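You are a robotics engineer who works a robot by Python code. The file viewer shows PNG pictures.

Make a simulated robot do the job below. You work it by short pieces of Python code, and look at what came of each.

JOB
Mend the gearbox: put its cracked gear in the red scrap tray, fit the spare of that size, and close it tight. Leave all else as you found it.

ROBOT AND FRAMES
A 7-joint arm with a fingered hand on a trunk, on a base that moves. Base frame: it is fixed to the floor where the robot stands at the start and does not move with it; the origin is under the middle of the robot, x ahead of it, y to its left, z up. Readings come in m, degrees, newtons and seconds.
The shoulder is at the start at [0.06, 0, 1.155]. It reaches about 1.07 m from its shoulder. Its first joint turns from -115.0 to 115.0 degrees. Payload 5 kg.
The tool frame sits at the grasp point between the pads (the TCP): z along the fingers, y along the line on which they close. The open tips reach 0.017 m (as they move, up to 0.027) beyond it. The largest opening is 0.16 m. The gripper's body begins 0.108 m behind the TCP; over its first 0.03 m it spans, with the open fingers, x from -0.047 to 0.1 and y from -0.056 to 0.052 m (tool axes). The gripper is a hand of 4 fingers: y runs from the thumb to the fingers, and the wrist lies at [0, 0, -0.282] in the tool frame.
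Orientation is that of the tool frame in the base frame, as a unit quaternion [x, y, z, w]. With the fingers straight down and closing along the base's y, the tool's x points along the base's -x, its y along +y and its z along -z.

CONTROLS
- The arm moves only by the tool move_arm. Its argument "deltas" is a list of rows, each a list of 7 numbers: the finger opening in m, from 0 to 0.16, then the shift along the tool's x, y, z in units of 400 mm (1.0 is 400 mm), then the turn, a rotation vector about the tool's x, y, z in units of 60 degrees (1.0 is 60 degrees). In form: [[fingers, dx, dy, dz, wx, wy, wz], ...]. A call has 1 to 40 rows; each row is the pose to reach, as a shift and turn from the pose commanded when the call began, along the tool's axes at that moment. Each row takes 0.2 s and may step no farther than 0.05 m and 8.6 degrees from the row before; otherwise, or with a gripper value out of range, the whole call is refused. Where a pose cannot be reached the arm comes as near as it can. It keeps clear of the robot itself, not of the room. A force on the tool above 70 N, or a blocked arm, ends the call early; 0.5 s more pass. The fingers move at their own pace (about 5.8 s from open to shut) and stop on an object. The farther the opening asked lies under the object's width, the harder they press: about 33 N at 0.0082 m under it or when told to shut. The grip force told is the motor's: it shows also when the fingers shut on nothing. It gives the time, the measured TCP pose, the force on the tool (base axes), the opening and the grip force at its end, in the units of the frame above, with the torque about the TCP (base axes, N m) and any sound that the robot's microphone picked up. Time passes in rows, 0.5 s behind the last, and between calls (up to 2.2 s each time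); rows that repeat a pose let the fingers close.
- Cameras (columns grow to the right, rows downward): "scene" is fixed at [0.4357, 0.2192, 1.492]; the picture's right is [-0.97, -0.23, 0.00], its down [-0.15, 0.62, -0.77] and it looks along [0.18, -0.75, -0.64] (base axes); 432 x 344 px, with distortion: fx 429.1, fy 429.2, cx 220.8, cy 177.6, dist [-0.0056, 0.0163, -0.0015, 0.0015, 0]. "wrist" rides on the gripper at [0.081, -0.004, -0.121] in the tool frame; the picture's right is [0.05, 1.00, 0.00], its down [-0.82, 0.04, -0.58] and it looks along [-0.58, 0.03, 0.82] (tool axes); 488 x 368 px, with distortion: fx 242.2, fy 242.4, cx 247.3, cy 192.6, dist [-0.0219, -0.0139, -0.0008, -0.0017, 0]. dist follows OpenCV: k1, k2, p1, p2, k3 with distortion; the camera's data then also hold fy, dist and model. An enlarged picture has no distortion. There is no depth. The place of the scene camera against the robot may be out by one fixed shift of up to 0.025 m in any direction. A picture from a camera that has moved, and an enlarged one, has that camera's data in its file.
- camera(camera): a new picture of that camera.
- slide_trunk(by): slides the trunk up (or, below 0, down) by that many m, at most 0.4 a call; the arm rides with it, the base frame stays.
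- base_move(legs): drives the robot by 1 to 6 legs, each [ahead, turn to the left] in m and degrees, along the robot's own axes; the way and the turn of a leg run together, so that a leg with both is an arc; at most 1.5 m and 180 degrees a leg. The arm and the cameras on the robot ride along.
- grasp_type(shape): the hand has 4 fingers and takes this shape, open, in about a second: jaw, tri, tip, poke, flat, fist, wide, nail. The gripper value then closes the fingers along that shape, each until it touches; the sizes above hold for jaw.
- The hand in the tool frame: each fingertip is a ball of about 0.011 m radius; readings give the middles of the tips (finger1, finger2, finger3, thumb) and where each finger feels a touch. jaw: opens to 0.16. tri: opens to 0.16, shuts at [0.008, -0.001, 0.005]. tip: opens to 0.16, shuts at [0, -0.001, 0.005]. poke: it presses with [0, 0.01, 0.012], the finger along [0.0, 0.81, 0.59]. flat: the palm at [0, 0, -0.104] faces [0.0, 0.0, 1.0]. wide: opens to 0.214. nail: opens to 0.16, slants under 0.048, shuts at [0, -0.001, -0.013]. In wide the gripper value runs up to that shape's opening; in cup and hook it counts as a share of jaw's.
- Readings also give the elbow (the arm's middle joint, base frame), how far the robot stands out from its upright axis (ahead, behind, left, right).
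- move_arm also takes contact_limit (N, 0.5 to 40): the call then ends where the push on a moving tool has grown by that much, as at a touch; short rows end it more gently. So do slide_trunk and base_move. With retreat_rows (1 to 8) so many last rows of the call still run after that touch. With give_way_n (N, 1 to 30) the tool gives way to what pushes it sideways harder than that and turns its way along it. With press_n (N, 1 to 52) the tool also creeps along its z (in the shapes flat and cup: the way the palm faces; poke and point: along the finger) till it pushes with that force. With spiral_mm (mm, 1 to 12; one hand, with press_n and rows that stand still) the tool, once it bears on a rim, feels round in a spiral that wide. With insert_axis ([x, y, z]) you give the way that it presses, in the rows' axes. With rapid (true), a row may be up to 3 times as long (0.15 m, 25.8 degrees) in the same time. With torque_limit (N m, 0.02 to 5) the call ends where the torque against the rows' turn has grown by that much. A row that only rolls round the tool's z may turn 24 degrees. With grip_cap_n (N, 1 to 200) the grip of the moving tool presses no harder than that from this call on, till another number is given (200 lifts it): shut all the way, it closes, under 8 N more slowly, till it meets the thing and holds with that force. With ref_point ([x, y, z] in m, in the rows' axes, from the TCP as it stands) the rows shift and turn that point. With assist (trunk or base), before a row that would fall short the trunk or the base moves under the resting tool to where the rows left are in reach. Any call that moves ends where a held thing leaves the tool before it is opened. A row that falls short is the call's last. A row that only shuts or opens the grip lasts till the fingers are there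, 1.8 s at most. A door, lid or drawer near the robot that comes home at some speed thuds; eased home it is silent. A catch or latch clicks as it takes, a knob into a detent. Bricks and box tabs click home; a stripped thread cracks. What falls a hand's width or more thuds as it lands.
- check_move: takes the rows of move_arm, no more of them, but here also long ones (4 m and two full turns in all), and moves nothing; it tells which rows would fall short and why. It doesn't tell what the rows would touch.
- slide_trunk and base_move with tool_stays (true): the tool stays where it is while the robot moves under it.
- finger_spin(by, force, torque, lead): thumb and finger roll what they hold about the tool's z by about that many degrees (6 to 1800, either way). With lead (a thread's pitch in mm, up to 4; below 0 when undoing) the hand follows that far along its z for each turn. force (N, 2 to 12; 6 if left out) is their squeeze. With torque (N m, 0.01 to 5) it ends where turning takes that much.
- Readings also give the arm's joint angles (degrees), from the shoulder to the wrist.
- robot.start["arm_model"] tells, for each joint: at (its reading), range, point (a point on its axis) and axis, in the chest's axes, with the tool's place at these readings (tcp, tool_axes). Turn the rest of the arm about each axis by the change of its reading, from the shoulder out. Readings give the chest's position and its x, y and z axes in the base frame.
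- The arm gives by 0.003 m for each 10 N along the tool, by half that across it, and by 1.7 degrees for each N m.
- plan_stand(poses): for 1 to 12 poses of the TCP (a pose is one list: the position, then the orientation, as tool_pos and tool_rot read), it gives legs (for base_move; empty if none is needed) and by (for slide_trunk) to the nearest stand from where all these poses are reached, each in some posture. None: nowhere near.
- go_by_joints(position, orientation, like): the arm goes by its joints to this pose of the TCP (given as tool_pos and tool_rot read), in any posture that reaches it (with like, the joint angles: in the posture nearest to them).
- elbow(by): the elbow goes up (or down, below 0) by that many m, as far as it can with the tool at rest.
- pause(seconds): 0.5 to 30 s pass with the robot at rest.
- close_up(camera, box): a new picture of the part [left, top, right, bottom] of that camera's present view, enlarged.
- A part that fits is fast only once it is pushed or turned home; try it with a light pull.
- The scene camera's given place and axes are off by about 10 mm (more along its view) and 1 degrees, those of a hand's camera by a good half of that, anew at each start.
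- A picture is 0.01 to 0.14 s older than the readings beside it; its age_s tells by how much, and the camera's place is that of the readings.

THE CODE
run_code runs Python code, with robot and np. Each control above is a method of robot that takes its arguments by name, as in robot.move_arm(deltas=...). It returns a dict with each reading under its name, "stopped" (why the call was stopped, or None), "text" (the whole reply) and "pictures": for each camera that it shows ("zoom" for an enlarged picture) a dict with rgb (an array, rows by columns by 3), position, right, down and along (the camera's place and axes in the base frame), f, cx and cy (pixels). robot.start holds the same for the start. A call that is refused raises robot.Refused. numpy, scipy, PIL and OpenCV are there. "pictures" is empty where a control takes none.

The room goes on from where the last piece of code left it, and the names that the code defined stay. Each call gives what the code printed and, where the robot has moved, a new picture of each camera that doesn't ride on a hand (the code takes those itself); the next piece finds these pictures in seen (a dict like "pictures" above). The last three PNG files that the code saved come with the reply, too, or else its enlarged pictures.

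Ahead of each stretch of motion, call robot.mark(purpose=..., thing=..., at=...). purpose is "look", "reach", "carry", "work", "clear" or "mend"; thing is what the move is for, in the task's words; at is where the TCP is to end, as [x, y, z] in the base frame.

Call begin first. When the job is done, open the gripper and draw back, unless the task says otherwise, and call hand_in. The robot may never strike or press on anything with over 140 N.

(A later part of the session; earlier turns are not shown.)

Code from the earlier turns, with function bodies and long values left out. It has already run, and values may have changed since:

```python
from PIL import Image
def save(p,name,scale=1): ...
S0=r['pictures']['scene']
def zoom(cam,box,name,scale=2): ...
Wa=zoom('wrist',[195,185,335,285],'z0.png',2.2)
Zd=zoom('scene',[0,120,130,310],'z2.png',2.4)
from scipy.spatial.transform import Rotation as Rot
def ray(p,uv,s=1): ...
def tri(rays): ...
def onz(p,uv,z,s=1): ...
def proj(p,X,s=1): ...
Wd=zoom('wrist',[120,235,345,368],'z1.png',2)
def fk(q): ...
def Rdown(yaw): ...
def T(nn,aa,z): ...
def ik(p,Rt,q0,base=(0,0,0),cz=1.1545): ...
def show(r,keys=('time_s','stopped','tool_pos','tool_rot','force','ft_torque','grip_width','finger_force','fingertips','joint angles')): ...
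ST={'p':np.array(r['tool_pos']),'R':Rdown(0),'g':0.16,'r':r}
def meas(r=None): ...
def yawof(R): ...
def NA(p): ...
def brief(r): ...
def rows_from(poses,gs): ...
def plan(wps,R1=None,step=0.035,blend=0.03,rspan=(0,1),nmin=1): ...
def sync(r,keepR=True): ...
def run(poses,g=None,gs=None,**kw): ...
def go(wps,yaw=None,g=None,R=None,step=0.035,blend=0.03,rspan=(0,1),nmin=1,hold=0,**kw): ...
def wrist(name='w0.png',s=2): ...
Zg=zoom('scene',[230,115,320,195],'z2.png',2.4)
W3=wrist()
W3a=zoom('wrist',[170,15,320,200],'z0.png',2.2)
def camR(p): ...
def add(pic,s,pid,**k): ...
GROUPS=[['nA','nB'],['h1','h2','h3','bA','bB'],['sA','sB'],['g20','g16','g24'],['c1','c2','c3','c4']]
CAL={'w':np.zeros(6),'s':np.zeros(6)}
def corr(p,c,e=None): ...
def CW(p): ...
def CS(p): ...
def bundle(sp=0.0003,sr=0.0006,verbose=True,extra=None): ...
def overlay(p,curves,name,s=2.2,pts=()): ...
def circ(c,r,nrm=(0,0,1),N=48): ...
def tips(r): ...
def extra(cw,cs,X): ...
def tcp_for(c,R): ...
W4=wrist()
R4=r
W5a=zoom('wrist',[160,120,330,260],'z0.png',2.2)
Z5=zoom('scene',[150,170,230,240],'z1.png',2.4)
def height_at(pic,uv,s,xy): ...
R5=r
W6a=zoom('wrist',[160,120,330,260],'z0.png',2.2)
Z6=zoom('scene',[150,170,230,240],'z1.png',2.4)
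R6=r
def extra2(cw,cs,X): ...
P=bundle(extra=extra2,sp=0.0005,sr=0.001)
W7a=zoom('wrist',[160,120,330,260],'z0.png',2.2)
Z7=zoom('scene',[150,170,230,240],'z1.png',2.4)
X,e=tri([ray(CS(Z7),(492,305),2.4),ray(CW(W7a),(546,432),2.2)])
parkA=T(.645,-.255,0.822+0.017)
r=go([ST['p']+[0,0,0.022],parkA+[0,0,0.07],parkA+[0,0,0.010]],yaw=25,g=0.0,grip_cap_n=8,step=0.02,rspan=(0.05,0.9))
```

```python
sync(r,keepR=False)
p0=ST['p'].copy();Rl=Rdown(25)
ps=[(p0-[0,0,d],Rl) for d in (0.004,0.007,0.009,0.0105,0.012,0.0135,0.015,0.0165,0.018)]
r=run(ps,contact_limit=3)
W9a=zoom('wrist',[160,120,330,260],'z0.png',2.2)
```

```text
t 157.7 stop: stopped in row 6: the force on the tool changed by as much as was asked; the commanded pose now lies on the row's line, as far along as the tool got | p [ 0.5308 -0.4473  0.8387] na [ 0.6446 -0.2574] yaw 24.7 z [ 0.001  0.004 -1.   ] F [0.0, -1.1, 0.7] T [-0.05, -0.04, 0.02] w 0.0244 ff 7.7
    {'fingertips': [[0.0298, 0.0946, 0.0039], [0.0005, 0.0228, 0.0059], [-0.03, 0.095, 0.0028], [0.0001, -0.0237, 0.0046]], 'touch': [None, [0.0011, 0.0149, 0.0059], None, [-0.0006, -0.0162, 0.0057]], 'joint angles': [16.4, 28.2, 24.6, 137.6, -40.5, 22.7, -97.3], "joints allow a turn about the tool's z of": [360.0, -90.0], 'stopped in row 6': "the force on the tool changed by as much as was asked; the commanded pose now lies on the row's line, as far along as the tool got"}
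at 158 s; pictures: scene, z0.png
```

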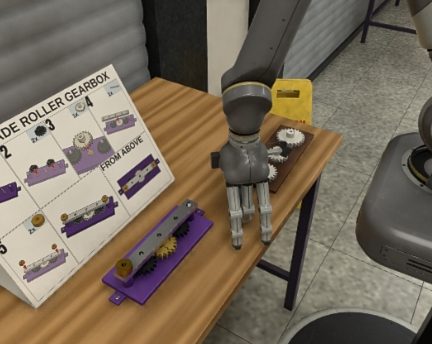

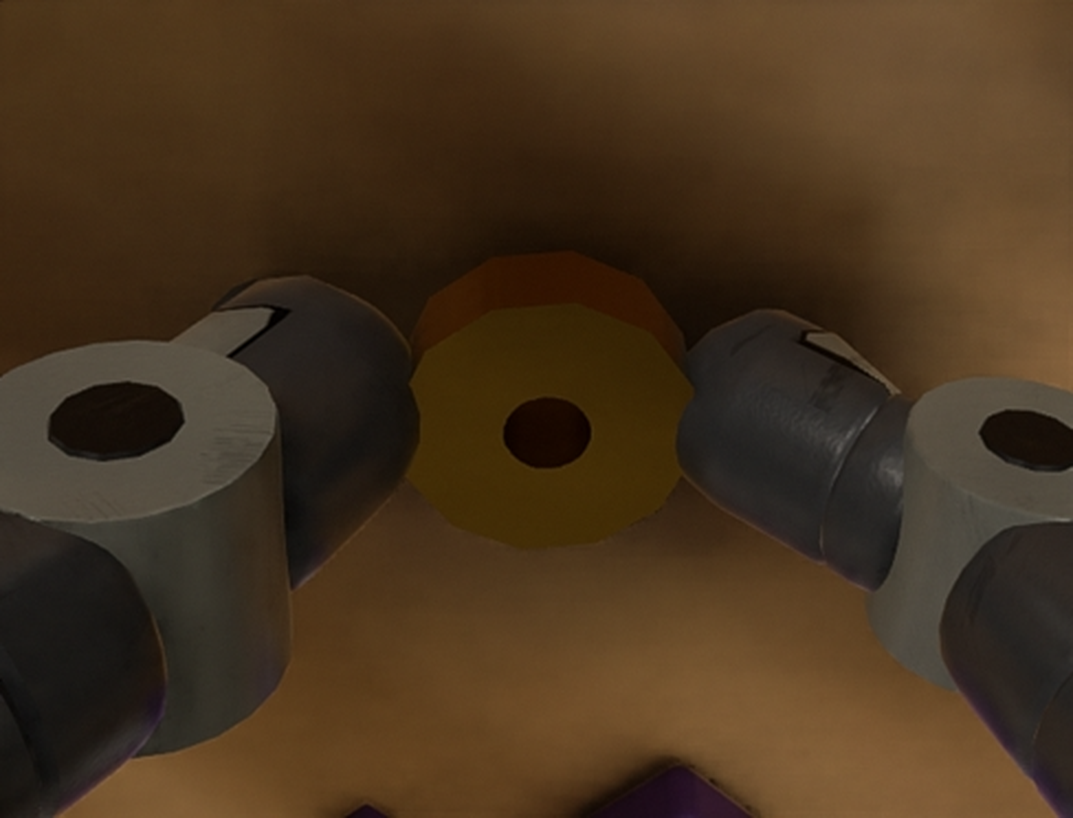

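```python
R9=r;PARK={'A':meas(r)}
robot.mark(purpose='clear',thing='first thumb nut',at=(ST['p']+[0,0,0.08]).tolist())
r=run([(ST['p'],ST['R'])],g=0.044)
yB=-100;pB=tcp_for(P['nB']-[0,0,0.004],Rdown(yB))
robot.mark(purpose='reach',thing='second thumb nut',at=pB.tolist())
r=go([np.r_[ST['p'][:2],0.935],np.r_[pB[:2],0.945],pB+[0,0,0.025]],yaw=yB,step=0.025,rspan=(0.12,0.97))
R10=r
W10=wrist()
W10a=zoom('wrist',[160,100,330,310],'z0.png',2.2)
Z10=zoom('scene',[180,180,270,240],'z1.png',2.4)
```

```text
t 159.2 stop: None | p [ 0.5309 -0.4474  0.8389] na [ 0.6448 -0.2575] yaw 24.7 z [ 0.001  0.004 -1.   ] F [-0.3, -0.5, 0.6] T [-0.03, 0.01, 0.0] w 0.0436 ff 0.3
    {'mean force': [0.01, 0.0, 0.68], 'fingertips': [[0.0299, 0.1236, -0.0144], [0.0005, 0.0308, 0.0058], [-0.0299, 0.1244, -0.0135], [-0.0001, -0.0363, 0.0034]], 'touch': [None, None, None, [0.0046, -0.0398, 0.0187]], 'joint angles': [16.4, 28.2, 24.6, 137.5, -40.4, 22.7, -97.3], "joints allow a turn about the tool's z of": [360.0, -90.0]}
t 164.2 stop: None | p [ 0.7002 -0.2088  0.9153] na [0.7303 0.0223] yaw -100.4 z [ 0.005  0.004 -1.   ] F [-0.5, 0.6, -0.1] T [0.02, 0.03, -0.02] w 0.0436 ff 0.0
    {'fingertips': [[0.0303, 0.1257, -0.015], [-0.0002, 0.0329, 0.0058], [-0.0301, 0.1251, -0.0156], [-0.0004, -0.0337, 0.0044]], 'joint angles': [-25.1, 34.7, 12.7, 102.2, -23.6, 50.9, 24.4], "joints allow a turn about the tool's z of": [240.0, -220.0]}
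at 164 s; pictures: scene, w0.png, z0.png, z1.png
```

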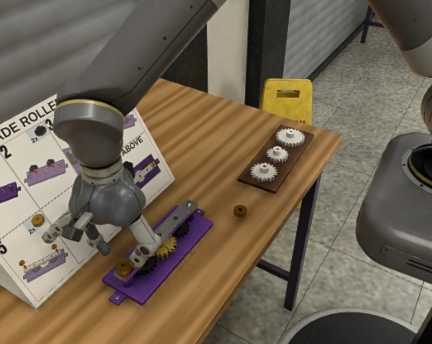

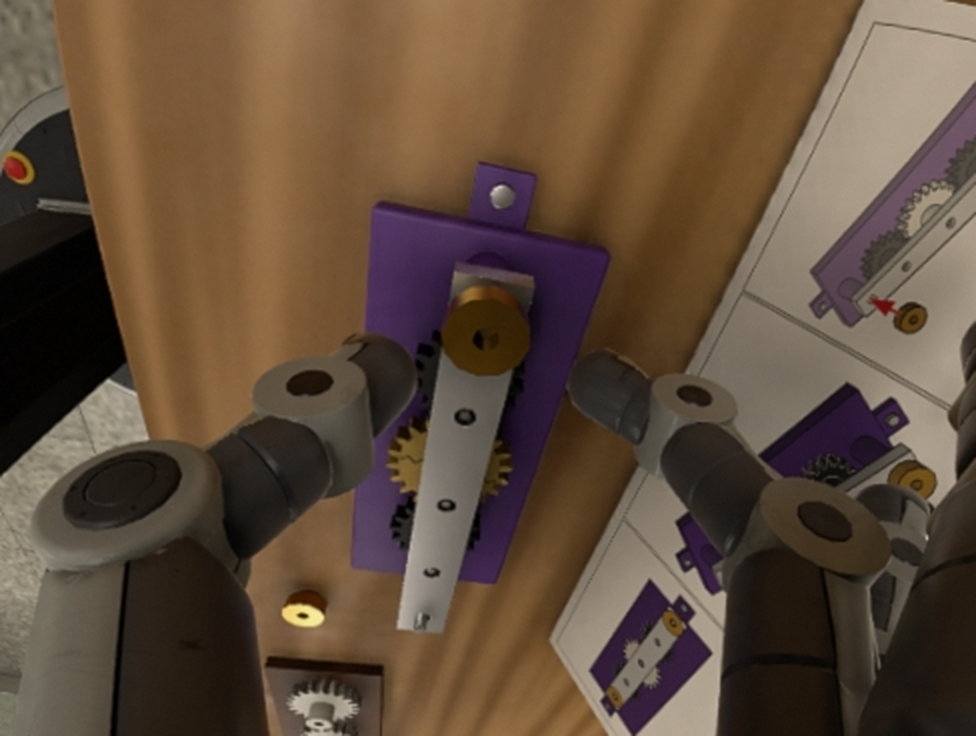

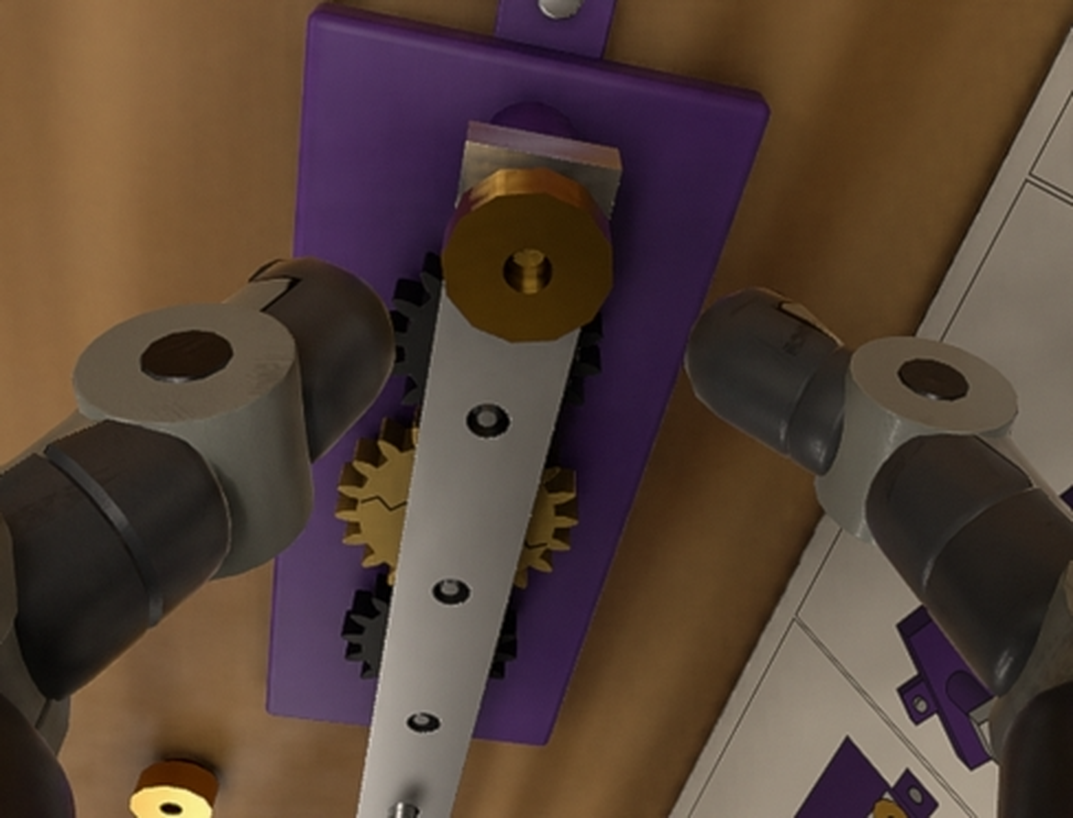

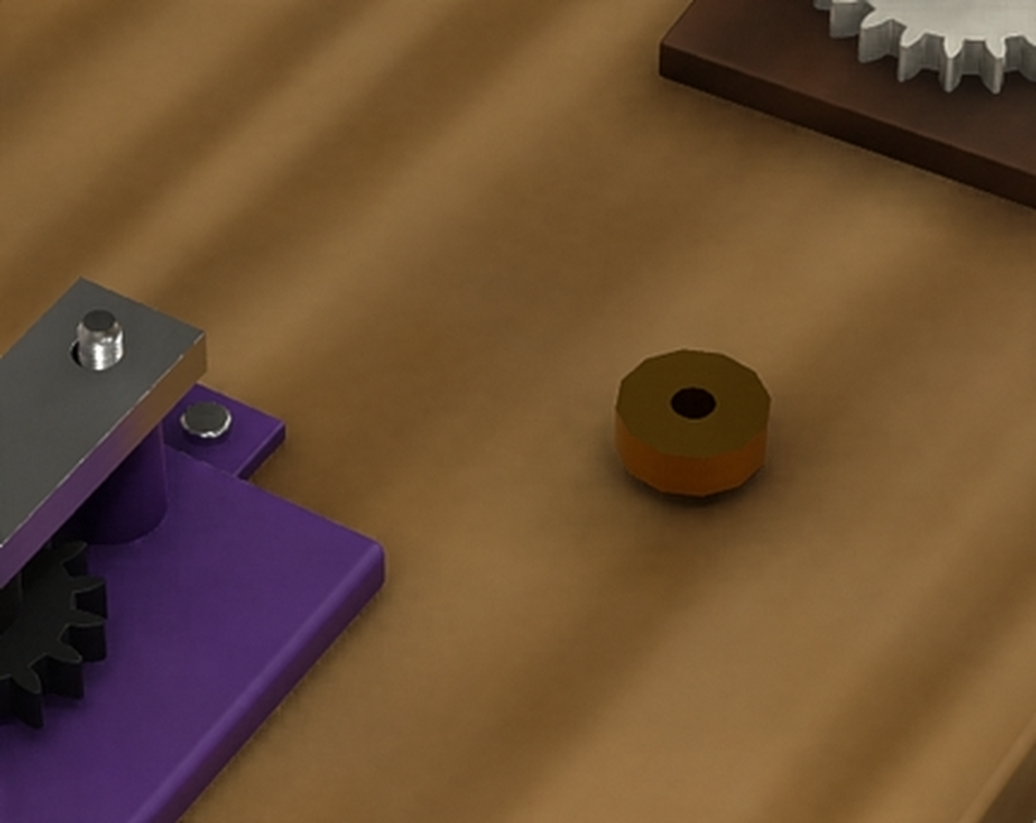

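```python
add(W10a,2.2,10,nB=(527.5,270.5),h1b=(423.5,721.5),pkA=(171,808));add(W10,2,10,sB=(502,197),g20=(318,722));add(Z10,2.4,'S',pkA=(693,402))
P=bundle(extra=extra2,sp=0.0005,sr=0.001,verbose=False);print({k:(P[k],NA(P[k])) for k in ('nA','nB','h2','pkA')},CAL['E'][10])
# points printed on the board
s1,e1=tri([ray(CS(Zd),(580,416),2.4),ray(CW(W10a),(795,619),2.2),ray(CW(Wa),(302,616),2.2),ray(CW(W3a),(940,502),2.2)])
s2,e2=tri([ray(CS(Zd),(357,621),2.4),ray(CW(W10a),(1028,177),2.2),ray(CW(Wa),(744,729),2.2)])
s3,e3=tri([ray(CS(Zd),(190,386),2.4),ray(CW(Wd),(716,518),2)])
s4,e4=tri([ray(CS(Zd),(443,197),2.4),ray(CW(Wd),(444,464),2)])
for s_,e_ in ((s1,e1),(s2,e2),(s3,e3),(s4,e4)):print(NA(s_),e_)
Sp=np.array([s1,s2,s3,s4]);sc=Sp.mean(0);sn=np.linalg.svd(Sp-sc)[2][2];sn*=np.sign(sn[2]);print(NA(sn))
for k in ('nA','nB'):
    m=min(((tcp_for(P[k]-[0,0,.004],Rdown(y))+Rdown(y).apply([0.03,0.126,-0.015])-sc)@sn-0.011,y) for y in range(-180,0,2));print(k,m)
```

```text
rms px 0.5613572837954267
w [-0.0006 -0.0043  0.0079  0.0021  0.0054 -0.0042] [0.0004 0.0005 0.0011 0.0012 0.0017 0.0023]
s [ 0.0112  0.0042 -0.0101 -0.0015  0.0063  0.0016] [0.0025 0.002  0.0024 0.0022 0.0027 0.0023]
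big [('bB', 0, array([ 1. , -2.7]))]
{'nA': (array([ 0.6339, -0.3976,  0.887 ]), array([ 0.7268, -0.1778,  0.887 ])), 'nB': (array([ 0.6982, -0.208 ,  0.887 ]), array([0.7282, 0.0224, 0.887 ])), 'h2': (array([ 0.6661, -0.3027,  0.872 ]), array([ 0.7275, -0.0776,  0.872 ])), 'pkA': (array([ 0.5319, -0.4463,  0.8359]), array([ 0.6454, -0.2562,  0.8359]))} [-0.0003  0.0001  0.0003 -0.0005  0.0003 -0.    ]
[ 0.8395 -0.1143  0.833 ] [0.6, 0.2, 0.8, 0.2]
[0.8396 0.0374 0.8329] [0.6, 0.2, 0.5]
[0.9052 0.0369 0.9461] [0.3, 0.3]
[ 0.9041 -0.1137  0.9464] [0.9, 0.9]
[-0.867   0.0042  0.4982]
nA (np.float64(0.007906089113561318), -122)
nB (np.float64(0.007540769044950945), -122)
at 164 s; pictures: none, as the robot has not moved
```

```python
CAMOFF=np.array([0.0813,-0.0039,-0.1207])
def fuse(r,pic):
    p,R=meas(r);return (p+np.array(pic['position'])-R.apply(CAMOFF))/2,R
ST['p'],ST['R']=fuse(R10,W10a)
MID=np.array([0.0002,-0.0008,0.0053])
pB=tcp_for(P['nB']-[0,0,0.004],Rdown(yB))
ps=plan([pB],Rdown(yB),step=0.01)
r=run(ps,g=0.038)
Wt=robot.camera(camera='wrist')['pictures']['wrist'];print(fuse(r,Wt)[0]-pB)
robot.mark(purpose='work',thing='second thumb nut',at=pB.tolist())
r=run([ps[-1]]*3,g=0.0,grip_cap_n=18)
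def turn(y0,y1,stepdeg,lead=1.25,hold=0,**kw):
    N=int(np.ceil(abs(y1-y0)/stepdeg));c=ST['p']+ST['R'].apply(MID);R0=ST['R'];ps=[]
    for i in range(1,N+1):
        dy=(y1-y0)*i/N;R=R0*Rot.from_euler('z',-dy,degrees=True)
        ps.append((c+[0,0,lead*1e-3*dy/360]-R.apply(MID),R))
    return run(ps+[ps[-1]]*hold,**kw)
r=turn(0,12,3)
W11a=zoom('wrist',[160,120,330,260],'z0.png',2.2)
Z11=zoom('scene',[95,245,165,305],'z1.png',2.4)
```

```text
t 165.4 stop: None | p [ 0.6983 -0.2084  0.8875] na [0.7284 0.022 ] yaw -100.0 z [-0.001  0.002 -1.   ] F [-0.7, 0.3, 0.1] T [-0.01, -0.04, 0.03] w 0.0384 ff 0.0
    {'fingertips': [[0.03, 0.1221, -0.0129], [-0.0006, 0.0292, 0.0067], [-0.0305, 0.1227, -0.0116], [-0.0002, -0.0319, 0.0044]], 'joint angles': [-25.6, 37.4, 12.2, 102.4, -23.6, 48.1, 25.4], "joints allow a turn about the tool's z of": [240.0, -220.0]}
[-0.0004 -0.0001 -0.0003]
t 167.3 stop: None | p [ 0.6987 -0.2087  0.8872] na [0.7289 0.0219] yaw -100.0 z [ 0.     0.003 -1.   ] F [1.4, -0.8, -0.7] T [0.01, -0.03, -0.04] w 0.0256 ff 17.9
    {'mean force': [0.77, -0.11, 0.14], 'fingertips': [[0.0295, 0.1071, -0.0005], [-0.0003, 0.0206, 0.006], [-0.0297, 0.1024, 0.0014], [0.0007, -0.0244, 0.0035]], 'touch': [None, [0.0006, 0.0144, 0.0057], None, [-0.0012, -0.0147, 0.0028]], 'joint angles': [-25.6, 37.4, 12.2, 102.4, -23.6, 48.0, 25.5], "joints allow a turn about the tool's z of": [240.0, -220.0]}
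t 168.9 stop: None | p [ 0.6988 -0.2085  0.8874] na [0.7289 0.0221] yaw -87.9 z [ 0.  0. -1.] F [-1.0, -0.6, 0.6] T [0.01, -0.02, -0.01] w 0.0255 ff 18.0
    {'fingertips': [[0.0297, 0.0972, 0.0045], [-0.0003, 0.0206, 0.006], [-0.0298, 0.0943, 0.0038], [0.0007, -0.0244, 0.0035]], 'touch': [None, [0.0013, 0.0143, 0.0057], None, [-0.0015, -0.0151, 0.0029]], 'joint angles': [-23.7, 37.7, 14.7, 102.4, -26.2, 48.4, 15.4], "joints allow a turn about the tool's z of": [250.0, -210.0]}
at 169 s; pictures: scene, z0.png, z1.png
```

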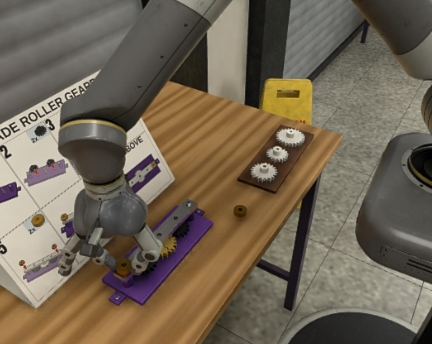

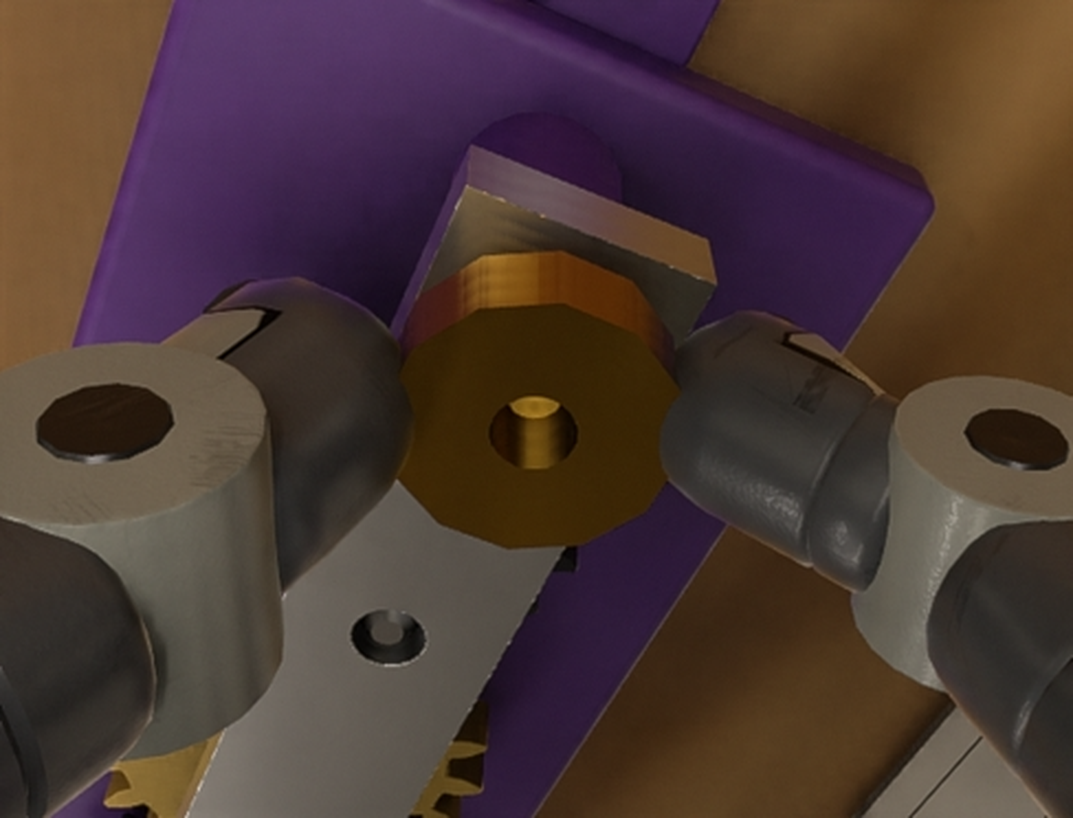

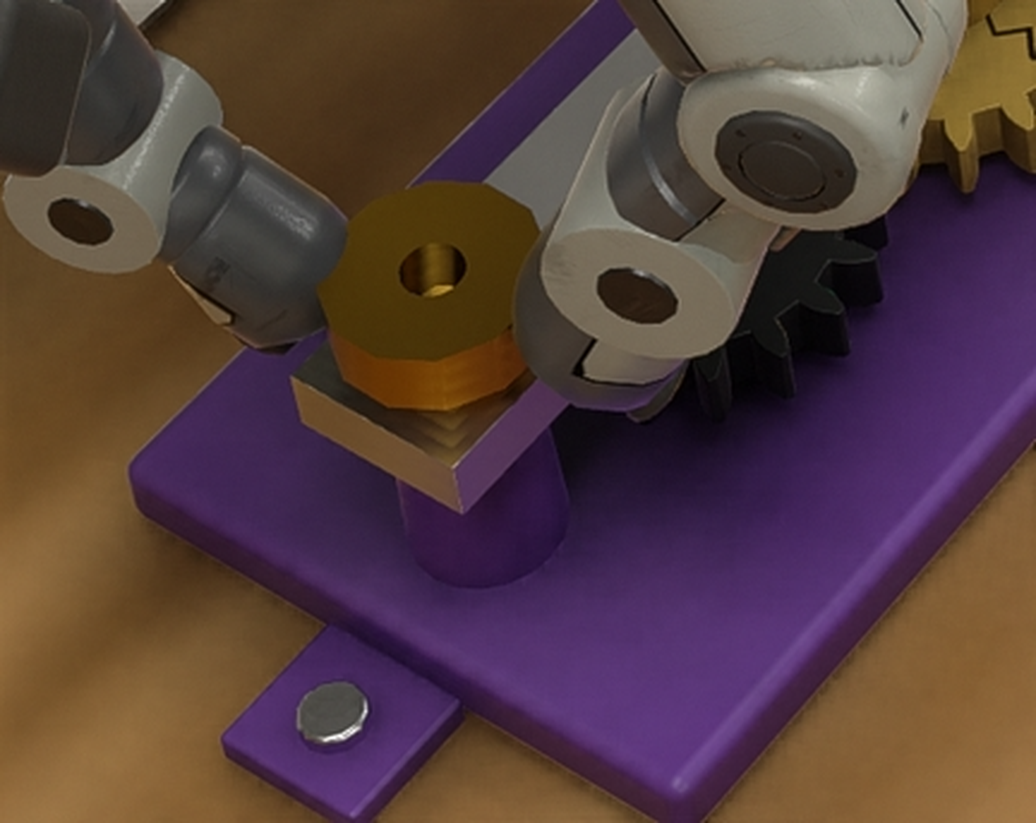

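```python
R11=r
r=robot.finger_spin(by=-900,lead=-1.25,force=8);ST['r']=r;brief(r)
W12a=zoom('wrist',[160,120,330,260],'z0.png',2.2)
Z12=zoom('scene',[95,245,165,305],'z1.png',2.4)
```

```text
t 236.3 stop: it turns too hard, or the strokes slip, at about 0.23 N m | p [ 0.6739 -0.2078  0.8895] na [0.7051 0.0149] yaw -16.1 z [-0.068  0.006 -0.998] F [0.2, -0.5, -0.8] T [0.0, -0.01, 0.03] w 0.0538 ff 0.1
    {'mean force': [-0.12, -0.05, 0.24], 'fingertips': [[0.0302, 0.1227, -0.0124], [0.0003, 0.0371, 0.0061], [-0.0297, 0.1237, -0.0136], [-0.0004, -0.0383, 0.0041]], 'joint angles': [-13.7, 39.4, 27.5, 103.5, -35.9, 54.0, -51.7], 'fingers rolled': -354.0, 'strokes': 9}
at 236 s; pictures: scene, z0.png, z1.png
```

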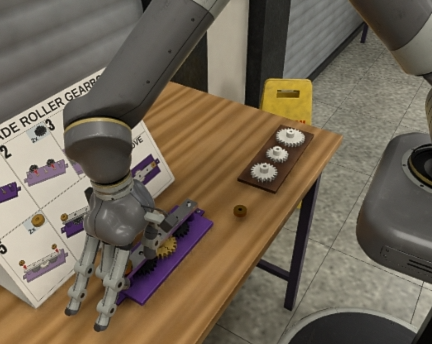

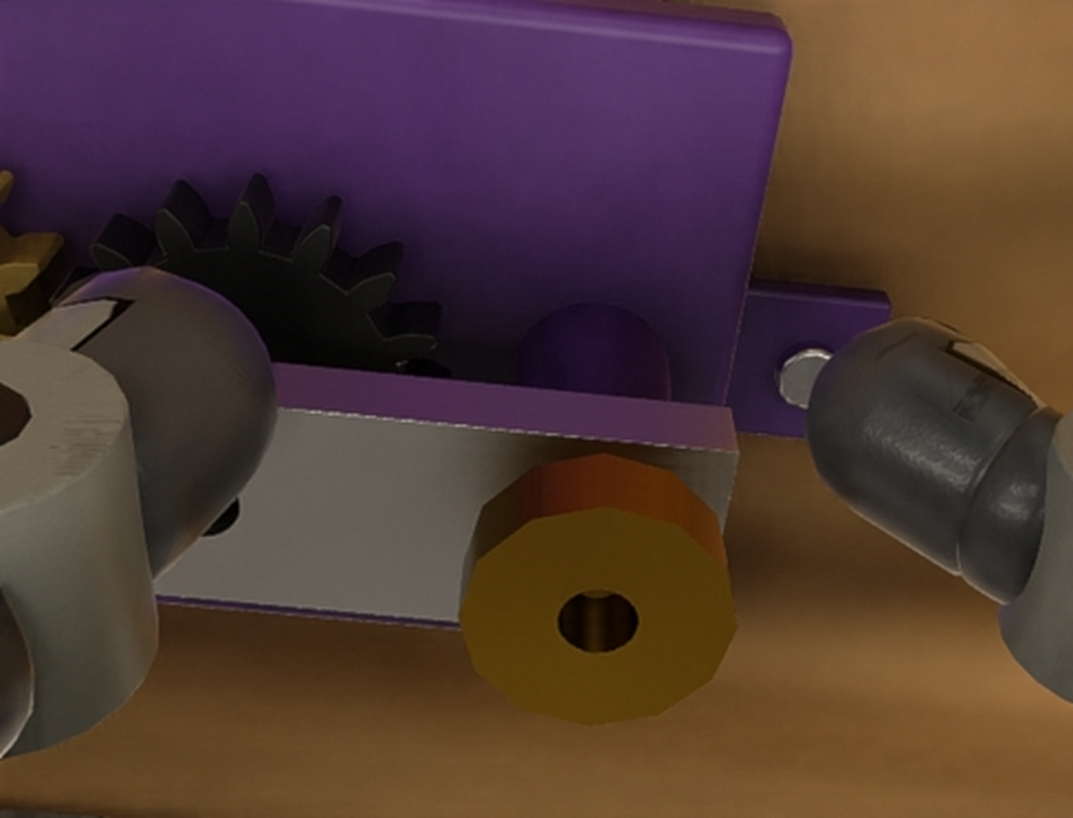

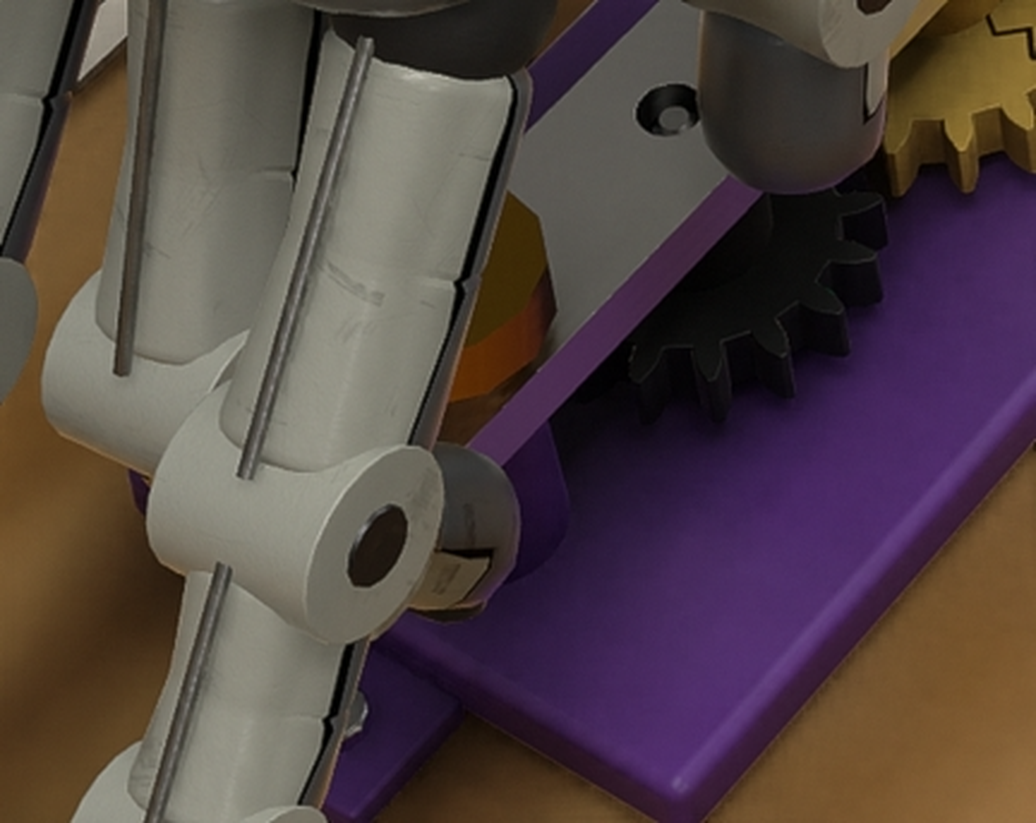

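```python
R12=r
print(r['text'])
print(height_at(CW(W12a),(597.5,621),2.2,P['nB']),P['nB'])
S12=robot.camera(camera='scene')['pictures']['scene']
d=np.abs(S12['rgb'].astype(int)-S0['rgb'].astype(int)).sum(2).clip(0,255).astype(np.uint8)
Image.fromarray(d).resize((864,688)).save('d.png')
W12=wrist()
```

```text
time_s: 236.3
tool_pos: [0.6739, -0.2078, 0.8895]
tool_rot: [0.14, 0.99, -0.002, -0.034]
force: [0.2, -0.5, -0.8]
mean force: [-0.12, -0.05, 0.24]
ft_torque: [0.0, -0.01, 0.03]
grip_width: 0.0538
finger_force: 0.1
shape: tip
fingertips: [[0.0302, 0.1227, -0.0124], [0.0003, 0.0371, 0.0061], [-0.0297, 0.1237, -0.0136], [-0.0004, -0.0383, 0.0041]]
joint angles: [-13.7, 39.4, 27.5, 103.5, -35.9, 54.0, -51.7]
elbow: [0.4492, -0.3843, 1.4324]
trunk travel left (down, up): [-0.765, 0.225]
robot x, y, heading: [0.1192, -0.3769, -15.6]
stands out: [0.57, 0.302, 0.448, 0.345]
chest position: [0.1236, -0.3773, 1.1544]
chest axes: [[0.9638, -0.2666, -0.0001], [0.2666, 0.9638, -0.0002], [0.0001, 0.0001, 1.0]]
fingers rolled: -354.0
strokes: 9
stopped: it turns too hard, or the strokes slip, at about 0.23 N m
[ 0.6983 -0.2078  0.8888] [ 0.6982 -0.208   0.887 ]
at 236 s; pictures: d.png, w0.png
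```

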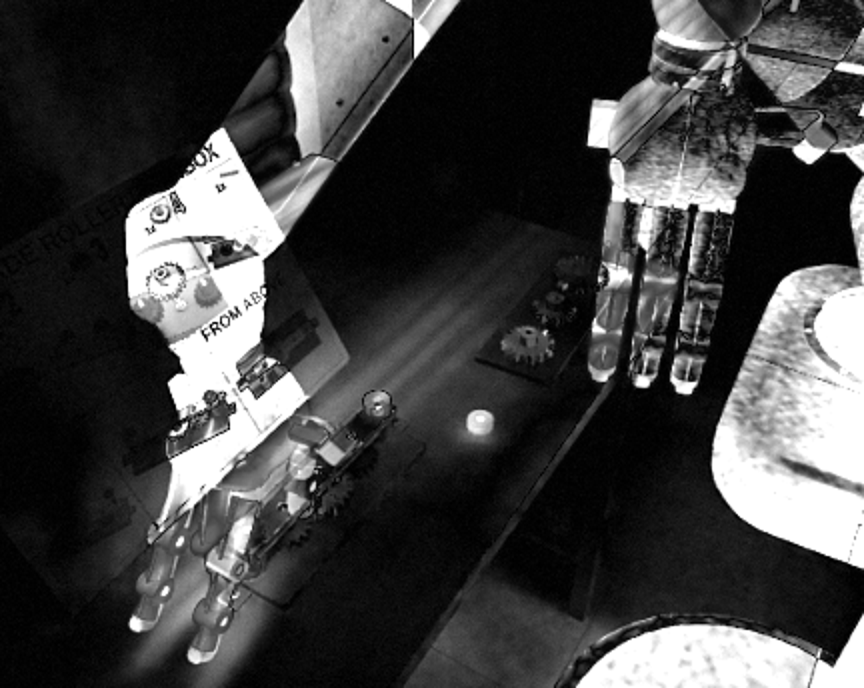

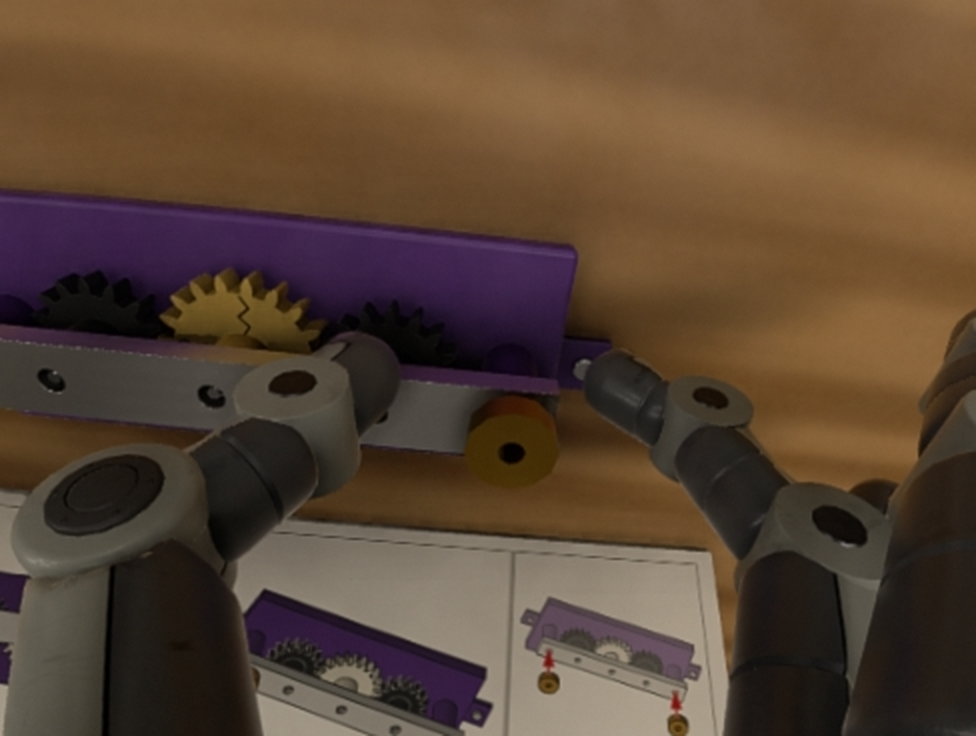

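```python
ST['p'],ST['R']=fuse(R12,W12a);ST['g']=0.054
cB=np.array([*P['nB'][:2],0])
def nutpose(c,z,yaw):
    R=Rdown(yaw);p=np.array([c[0],c[1],0])-R.apply(MID);p[2]=z;return p,R
p1,R1=nutpose(cB,0.897,-25)
robot.mark(purpose='mend',thing='second thumb nut',at=nutpose(cB,0.892,-225)[0].tolist())
ps=plan([ST['p']+[0,0,0.009],p1],R1,step=0.012,blend=0.004)
ys=np.linspace(-25,-225,11)[1:]
ps+=[nutpose(cB,0.897-0.003*(i+1)/10,y) for i,y in enumerate(ys)]
print(robot.check_move(deltas=rows_from(ps,[0.05]*len(ps)))['text'])
r=run(ps,gs=[0.054]*(len(ps)-6)+[0.040]*6)
W13a=zoom('wrist',[160,120,330,260],'z0.png',2.2)
Z13=zoom('scene',[95,245,165,305],'z1.png',2.4)
print(fuse(r,W13a)[0]-ST['p'])
```

```text
would fall short: row 13, 14 (row 13: joint 7 at its end (1 is at the shoulder); short by 0.002 m and 30.0 degrees; another posture of the arm reaches the last pose; with assist the robot looks for a place from which the rows are in reach)
fingertips at the last pose, as now bent (base frame): [[0.632, -0.318, 0.907], [0.671, -0.236, 0.888], [0.589, -0.275, 0.907], [0.725, -0.182, 0.89]]
t 239.6 stop: None | p [ 0.6965 -0.209   0.8937] na [0.7269 0.0209] yaw 134.7 z [-0.005 -0.007 -1.   ] F [0.0, 0.3, -0.2] T [-0.02, 0.01, 0.02] w 0.0384 ff 0.0
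    {'fingertips': [[0.0296, 0.1249, -0.0146], [-0.0001, 0.0301, 0.0077], [-0.0299, 0.125, -0.0154], [0.0005, -0.0336, 0.0045]], 'joint angles': [-53.2, 38.5, -23.3, 102.3, 7.2, 51.0, 125.6], "joints allow a turn about the tool's z of": [110.0, -340.0]}
[-0.0014 -0.     -0.0001]
at 240 s; pictures: scene, z0.png, z1.png
```

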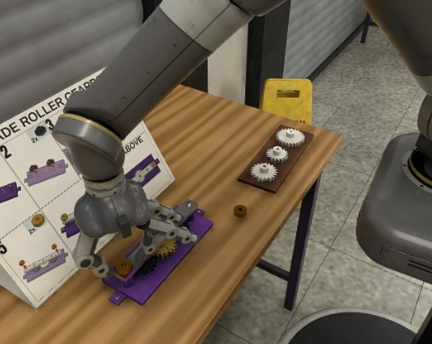

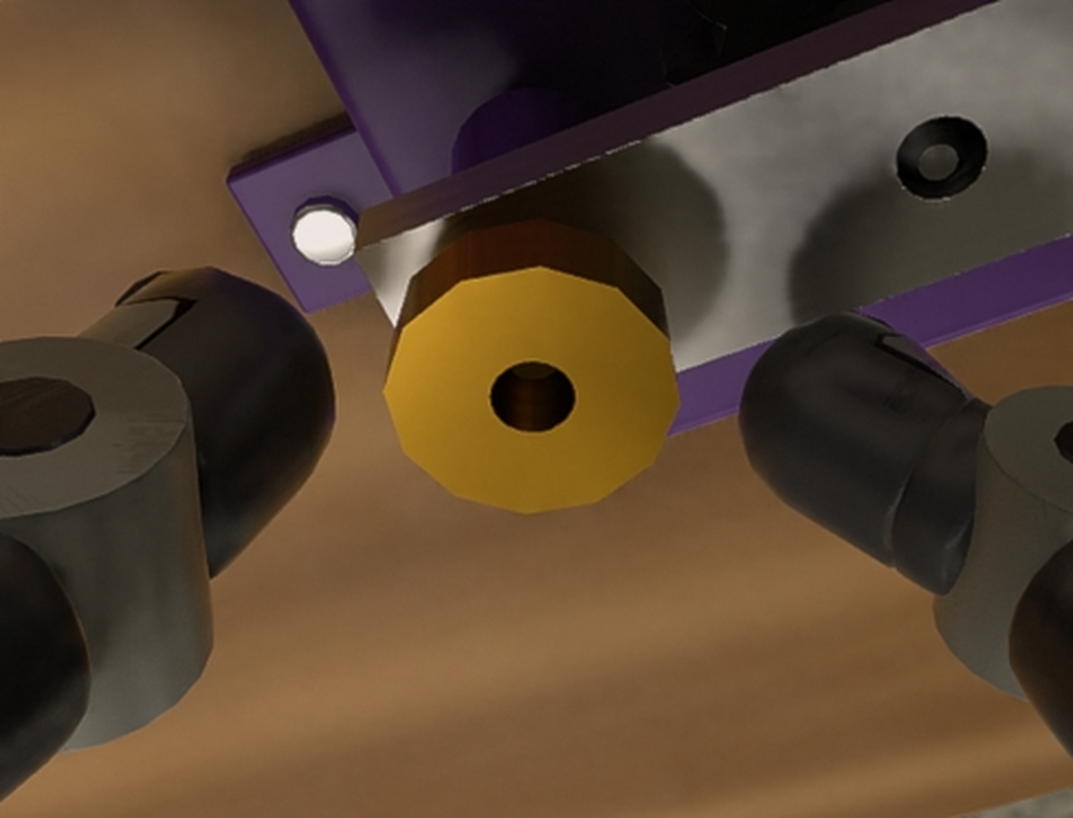

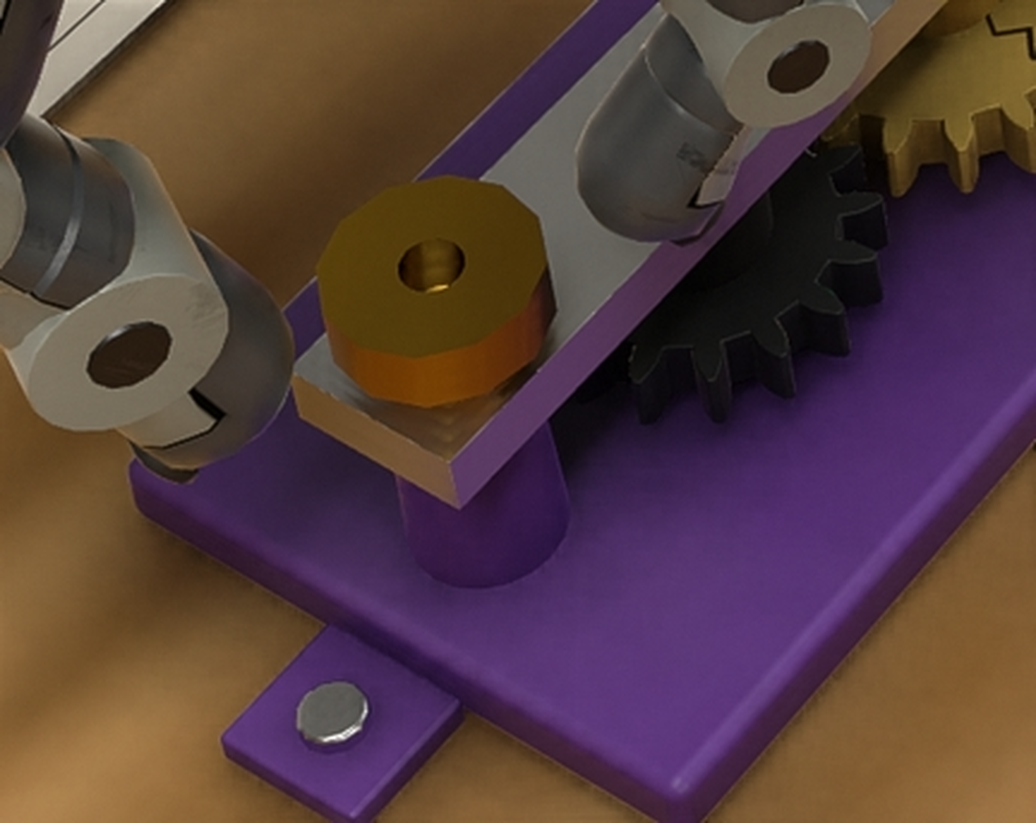

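```python
def rows_from(poses,gs):
    out=[];wp=np.zeros(3)
    for (p,R),g in zip(poses,gs):
        d=ST['R'].inv().apply(p-ST['p'])/0.4; w=np.degrees((ST['R'].inv()*R).as_rotvec())
        m=np.linalg.norm(w)
        if m>1e-6:
            w2=w*(m-360)/m
            if np.linalg.norm(w2-wp)<np.linalg.norm(w-wp) and np.linalg.norm(w2-wp)<26: w=w2
        wp=w
        out.append([float(g),*map(float,d),*map(float,w/60)])
    return out
def resync():
    Wt=robot.camera(camera='wrist')['pictures']['wrist'];p,R=fuse(ST['r'],Wt);print('resync',(p-ST['p'])*1000,np.degrees((R*ST['R'].inv()).as_rotvec()).round(2));ST['p'],ST['R']=p,R;return Wt
def half_resync():
    Wt=robot.camera(camera='wrist')['pictures']['wrist'];p,R=fuse(ST['r'],Wt);print('err',(p-ST['p'])*1000,np.degrees((R*ST['R'].inv()).as_rotvec()).round(2));return Wt
resync()
robot.mark(purpose='work',thing='second thumb nut',at=nutpose(cB,0.8925,75)[0].tolist())
q=nutpose(cB,0.8916,-225)
r=run([q,q,q],gs=[0.0384,0,0],grip_cap_n=8)
ys=np.linspace(-225,75,16)[1:]
r=run([nutpose(cB,0.8916+(y+225)/360*0.00125,y) for y in ys],torque_limit=0.15)
half_resync()
W14a=zoom('wrist',[160,120,330,260],'z0.png',2.2)
Z14=zoom('scene',[95,245,165,305],'z1.png',2.4)
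```

```text
resync [-1.3688 -0.0359 -0.1322] [-0.38  0.28 -0.28]
t 241.2 stop: None | p [ 0.6993 -0.2101  0.8916] na [0.7299 0.0207] yaw 135.3 z [ 0.004  0.005 -1.   ] F [0.4, -0.3, -0.8] T [0.01, -0.01, 0.01] w 0.024 ff 7.0
    {'mean force': [0.22, 0.29, 0.09], 'fingertips': [[0.0303, 0.1091, -0.0032], [0.0004, 0.0227, 0.0057], [-0.0301, 0.1078, -0.0024], [-0.0001, -0.0246, 0.0033]], 'touch': [None, [0.0008, 0.0147, 0.0065], None, [-0.0011, -0.0142, 0.0052]], 'joint angles': [-52.6, 38.5, -22.7, 102.6, 7.9, 50.0, 124.8], "joints allow a turn about the tool's z of": [110.0, -340.0]}
t 244.7 stop: None | p [ 0.698  -0.2092  0.8922] na [0.7284 0.0212] yaw 75.8 z [ 0.006  0.005 -1.   ] F [-1.9, -1.4, 0.0] T [-0.01, 0.0, -0.03] w 0.0243 ff 7.8
    {'fingertips': [[0.0302, 0.0958, 0.0041], [0.0002, 0.022, 0.0057], [-0.0306, 0.0934, 0.0043], [-0.0001, -0.0246, 0.0033]], 'touch': [None, [0.001, 0.0138, 0.0058], None, [-0.001, -0.015, 0.0038]], 'joint angles': [-2.8, 44.5, 42.5, 102.9, -54.2, 56.0, -131.7], "joints allow a turn about the tool's z of": [360.0, -40.0]}
err [ 1.3047 -0.8957 -0.7426] [ 0.28 -0.36  0.78]
at 245 s; pictures: scene, z0.png, z1.png
```

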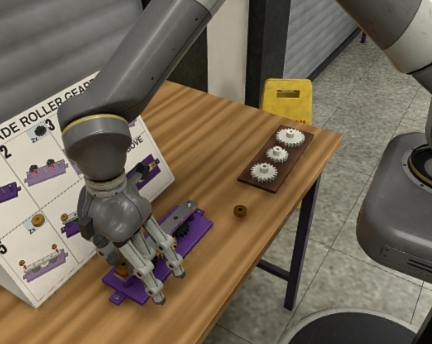

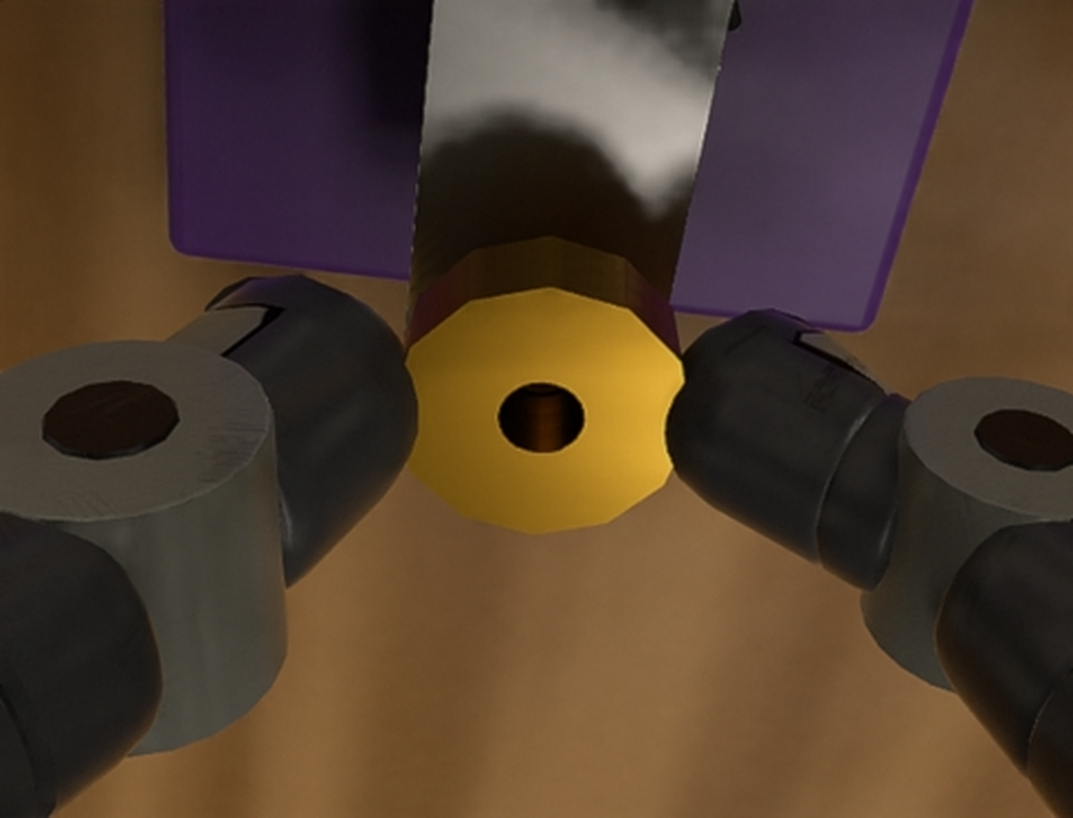

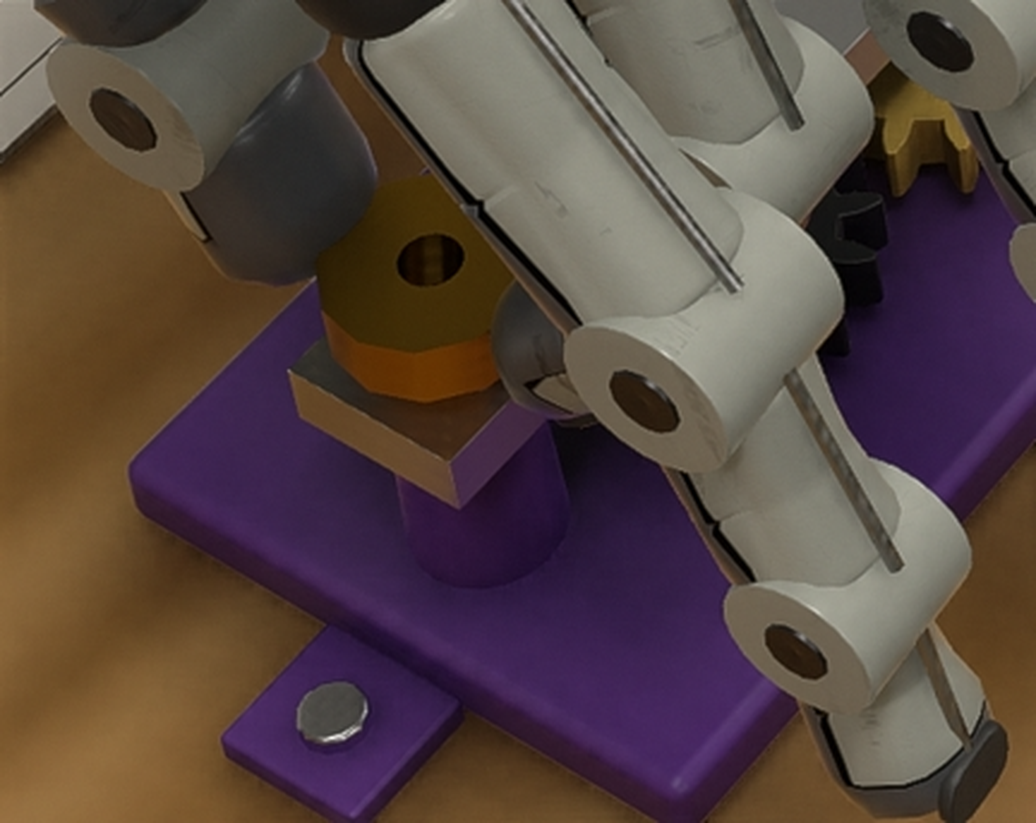

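```python
def nudge(dp,dr): # tell the tracker that the true command is off by this much
    ST['p']=ST['p']+np.array(dp)*1e-3;ST['R']=Rot.from_rotvec(np.radians(dr))*ST['R']
nudge([0.8,-0.5,-0.3],[0.3,-0.3,0.2])
def stroke(c,z0,y0,y1,cap=8,tl=0.15,back=True,zb=None,step=20):
    if back:
        N=int(np.ceil(abs(y1-y0)/22));zs=ST['p'][2]
        ps=[(ST['p'],ST['R'])]+[nutpose(c,zs+(z0-zs)*(i+1)/N,y) for i,y in enumerate(np.linspace(y1,y0,N+1)[1:])]
        ps+=[ps[-1]]*2
        r=run(ps,gs=[0.038]*(len(ps)-1)+[0],grip_cap_n=cap)
        if r['stopped'] or not 0.021<r['grip_width']<0.031: return r
    N=int(np.ceil(abs(y1-y0)/step))
    return run([nutpose(c,z0+(y-y0)/360*0.00125,y) for y in np.linspace(y0,y1,N+1)[1:]],torque_limit=tl)
for z0 in (0.8922,0.8926):
    r=stroke(cB,z0,-225,75)
    if r['stopped']: break
half_resync()
W15a=zoom('wrist',[160,120,330,260],'z0.png',2.2)
Z15=zoom('scene',[95,245,165,305],'z1.png',2.4)
```

```text
t 250.4 stop: None | p [ 0.698  -0.2092  0.8924] na [0.7284 0.0212] yaw 135.2 z [-0.003 -0.001 -1.   ] F [0.0, -0.7, 0.8] T [0.0, 0.02, 0.0] w 0.0254 ff 8.2
    {'mean force': [0.12, 0.16, 0.25], 'fingertips': [[0.0301, 0.1124, -0.0054], [-0.0009, 0.023, 0.0062], [-0.0293, 0.1145, -0.0064], [-0.0001, -0.0246, 0.0033]], 'touch': [None, [-0.0009, 0.0139, 0.0061], None, [0.0009, -0.0149, 0.0054]], 'joint angles': [-52.1, 38.3, -22.0, 102.4, 6.6, 50.4, 125.9], "joints allow a turn about the tool's z of": [110.0, -340.0]}
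t 253.9 stop: None | p [ 0.698  -0.2068  0.8922] na [0.7276 0.0235] yaw 75.5 z [ 0.001 -0.002 -1.   ] F [0.2, -1.1, 0.0] T [-0.02, 0.0, -0.03] w 0.0255 ff 7.7
    {'fingertips': [[0.03, 0.0977, 0.0048], [-0.0007, 0.0222, 0.0061], [-0.0297, 0.0942, 0.0034], [-0.0001, -0.0246, 0.0033]], 'touch': [None, [-0.0009, 0.0139, 0.0063], None, [0.0009, -0.0154, 0.0045]], 'joint angles': [-2.8, 44.7, 42.9, 102.6, -54.8, 56.9, -131.3], "joints allow a turn about the tool's z of": [360.0, -40.0]}
t 259.5 stop: None | p [ 0.6986 -0.2093  0.8944] na [0.729  0.0213] yaw 135.0 z [-0.001  0.003 -1.   ] F [0.7, 0.4, -0.4] T [-0.01, -0.03, 0.0] w 0.0262 ff 7.9
    {'mean force': [0.01, 0.16, 0.2], 'fingertips': [[0.03, 0.1145, -0.0067], [0.0003, 0.0233, 0.0064], [-0.0302, 0.1139, -0.0055], [0.0005, -0.0257, 0.0041]], 'touch': [None, [-0.0003, 0.0146, 0.0062], None, [0.0007, -0.0158, 0.0036]], 'joint angles': [-52.0, 38.2, -21.8, 102.5, 6.6, 50.2, 126.1], "joints allow a turn about the tool's z of": [110.0, -340.0]}
t 263.1 stop: None | p [ 0.6982 -0.2077  0.8948] na [0.7281 0.0227] yaw 75.6 z [ 0.001 -0.002 -1.   ] F [-0.8, -0.7, -1.2] T [-0.03, 0.01, -0.03] w 0.0252 ff 7.7
    {'fingertips': [[0.03, 0.0949, 0.0041], [0.0, 0.0226, 0.0061], [-0.0303, 0.0954, 0.0048], [-0.0003, -0.0254, 0.0034]], 'touch': [None, [-0.0009, 0.0141, 0.0064], None, [0.0017, -0.0158, 0.0039]], 'joint angles': [-2.9, 44.7, 42.8, 102.4, -54.8, 57.1, -131.6], "joints allow a turn about the tool's z of": [360.0, -40.0]}
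err [ 0.2603 -0.1599  0.5055] [-0.09 -0.07  0.62]
at 263 s; pictures: scene, z0.png, z1.png
```

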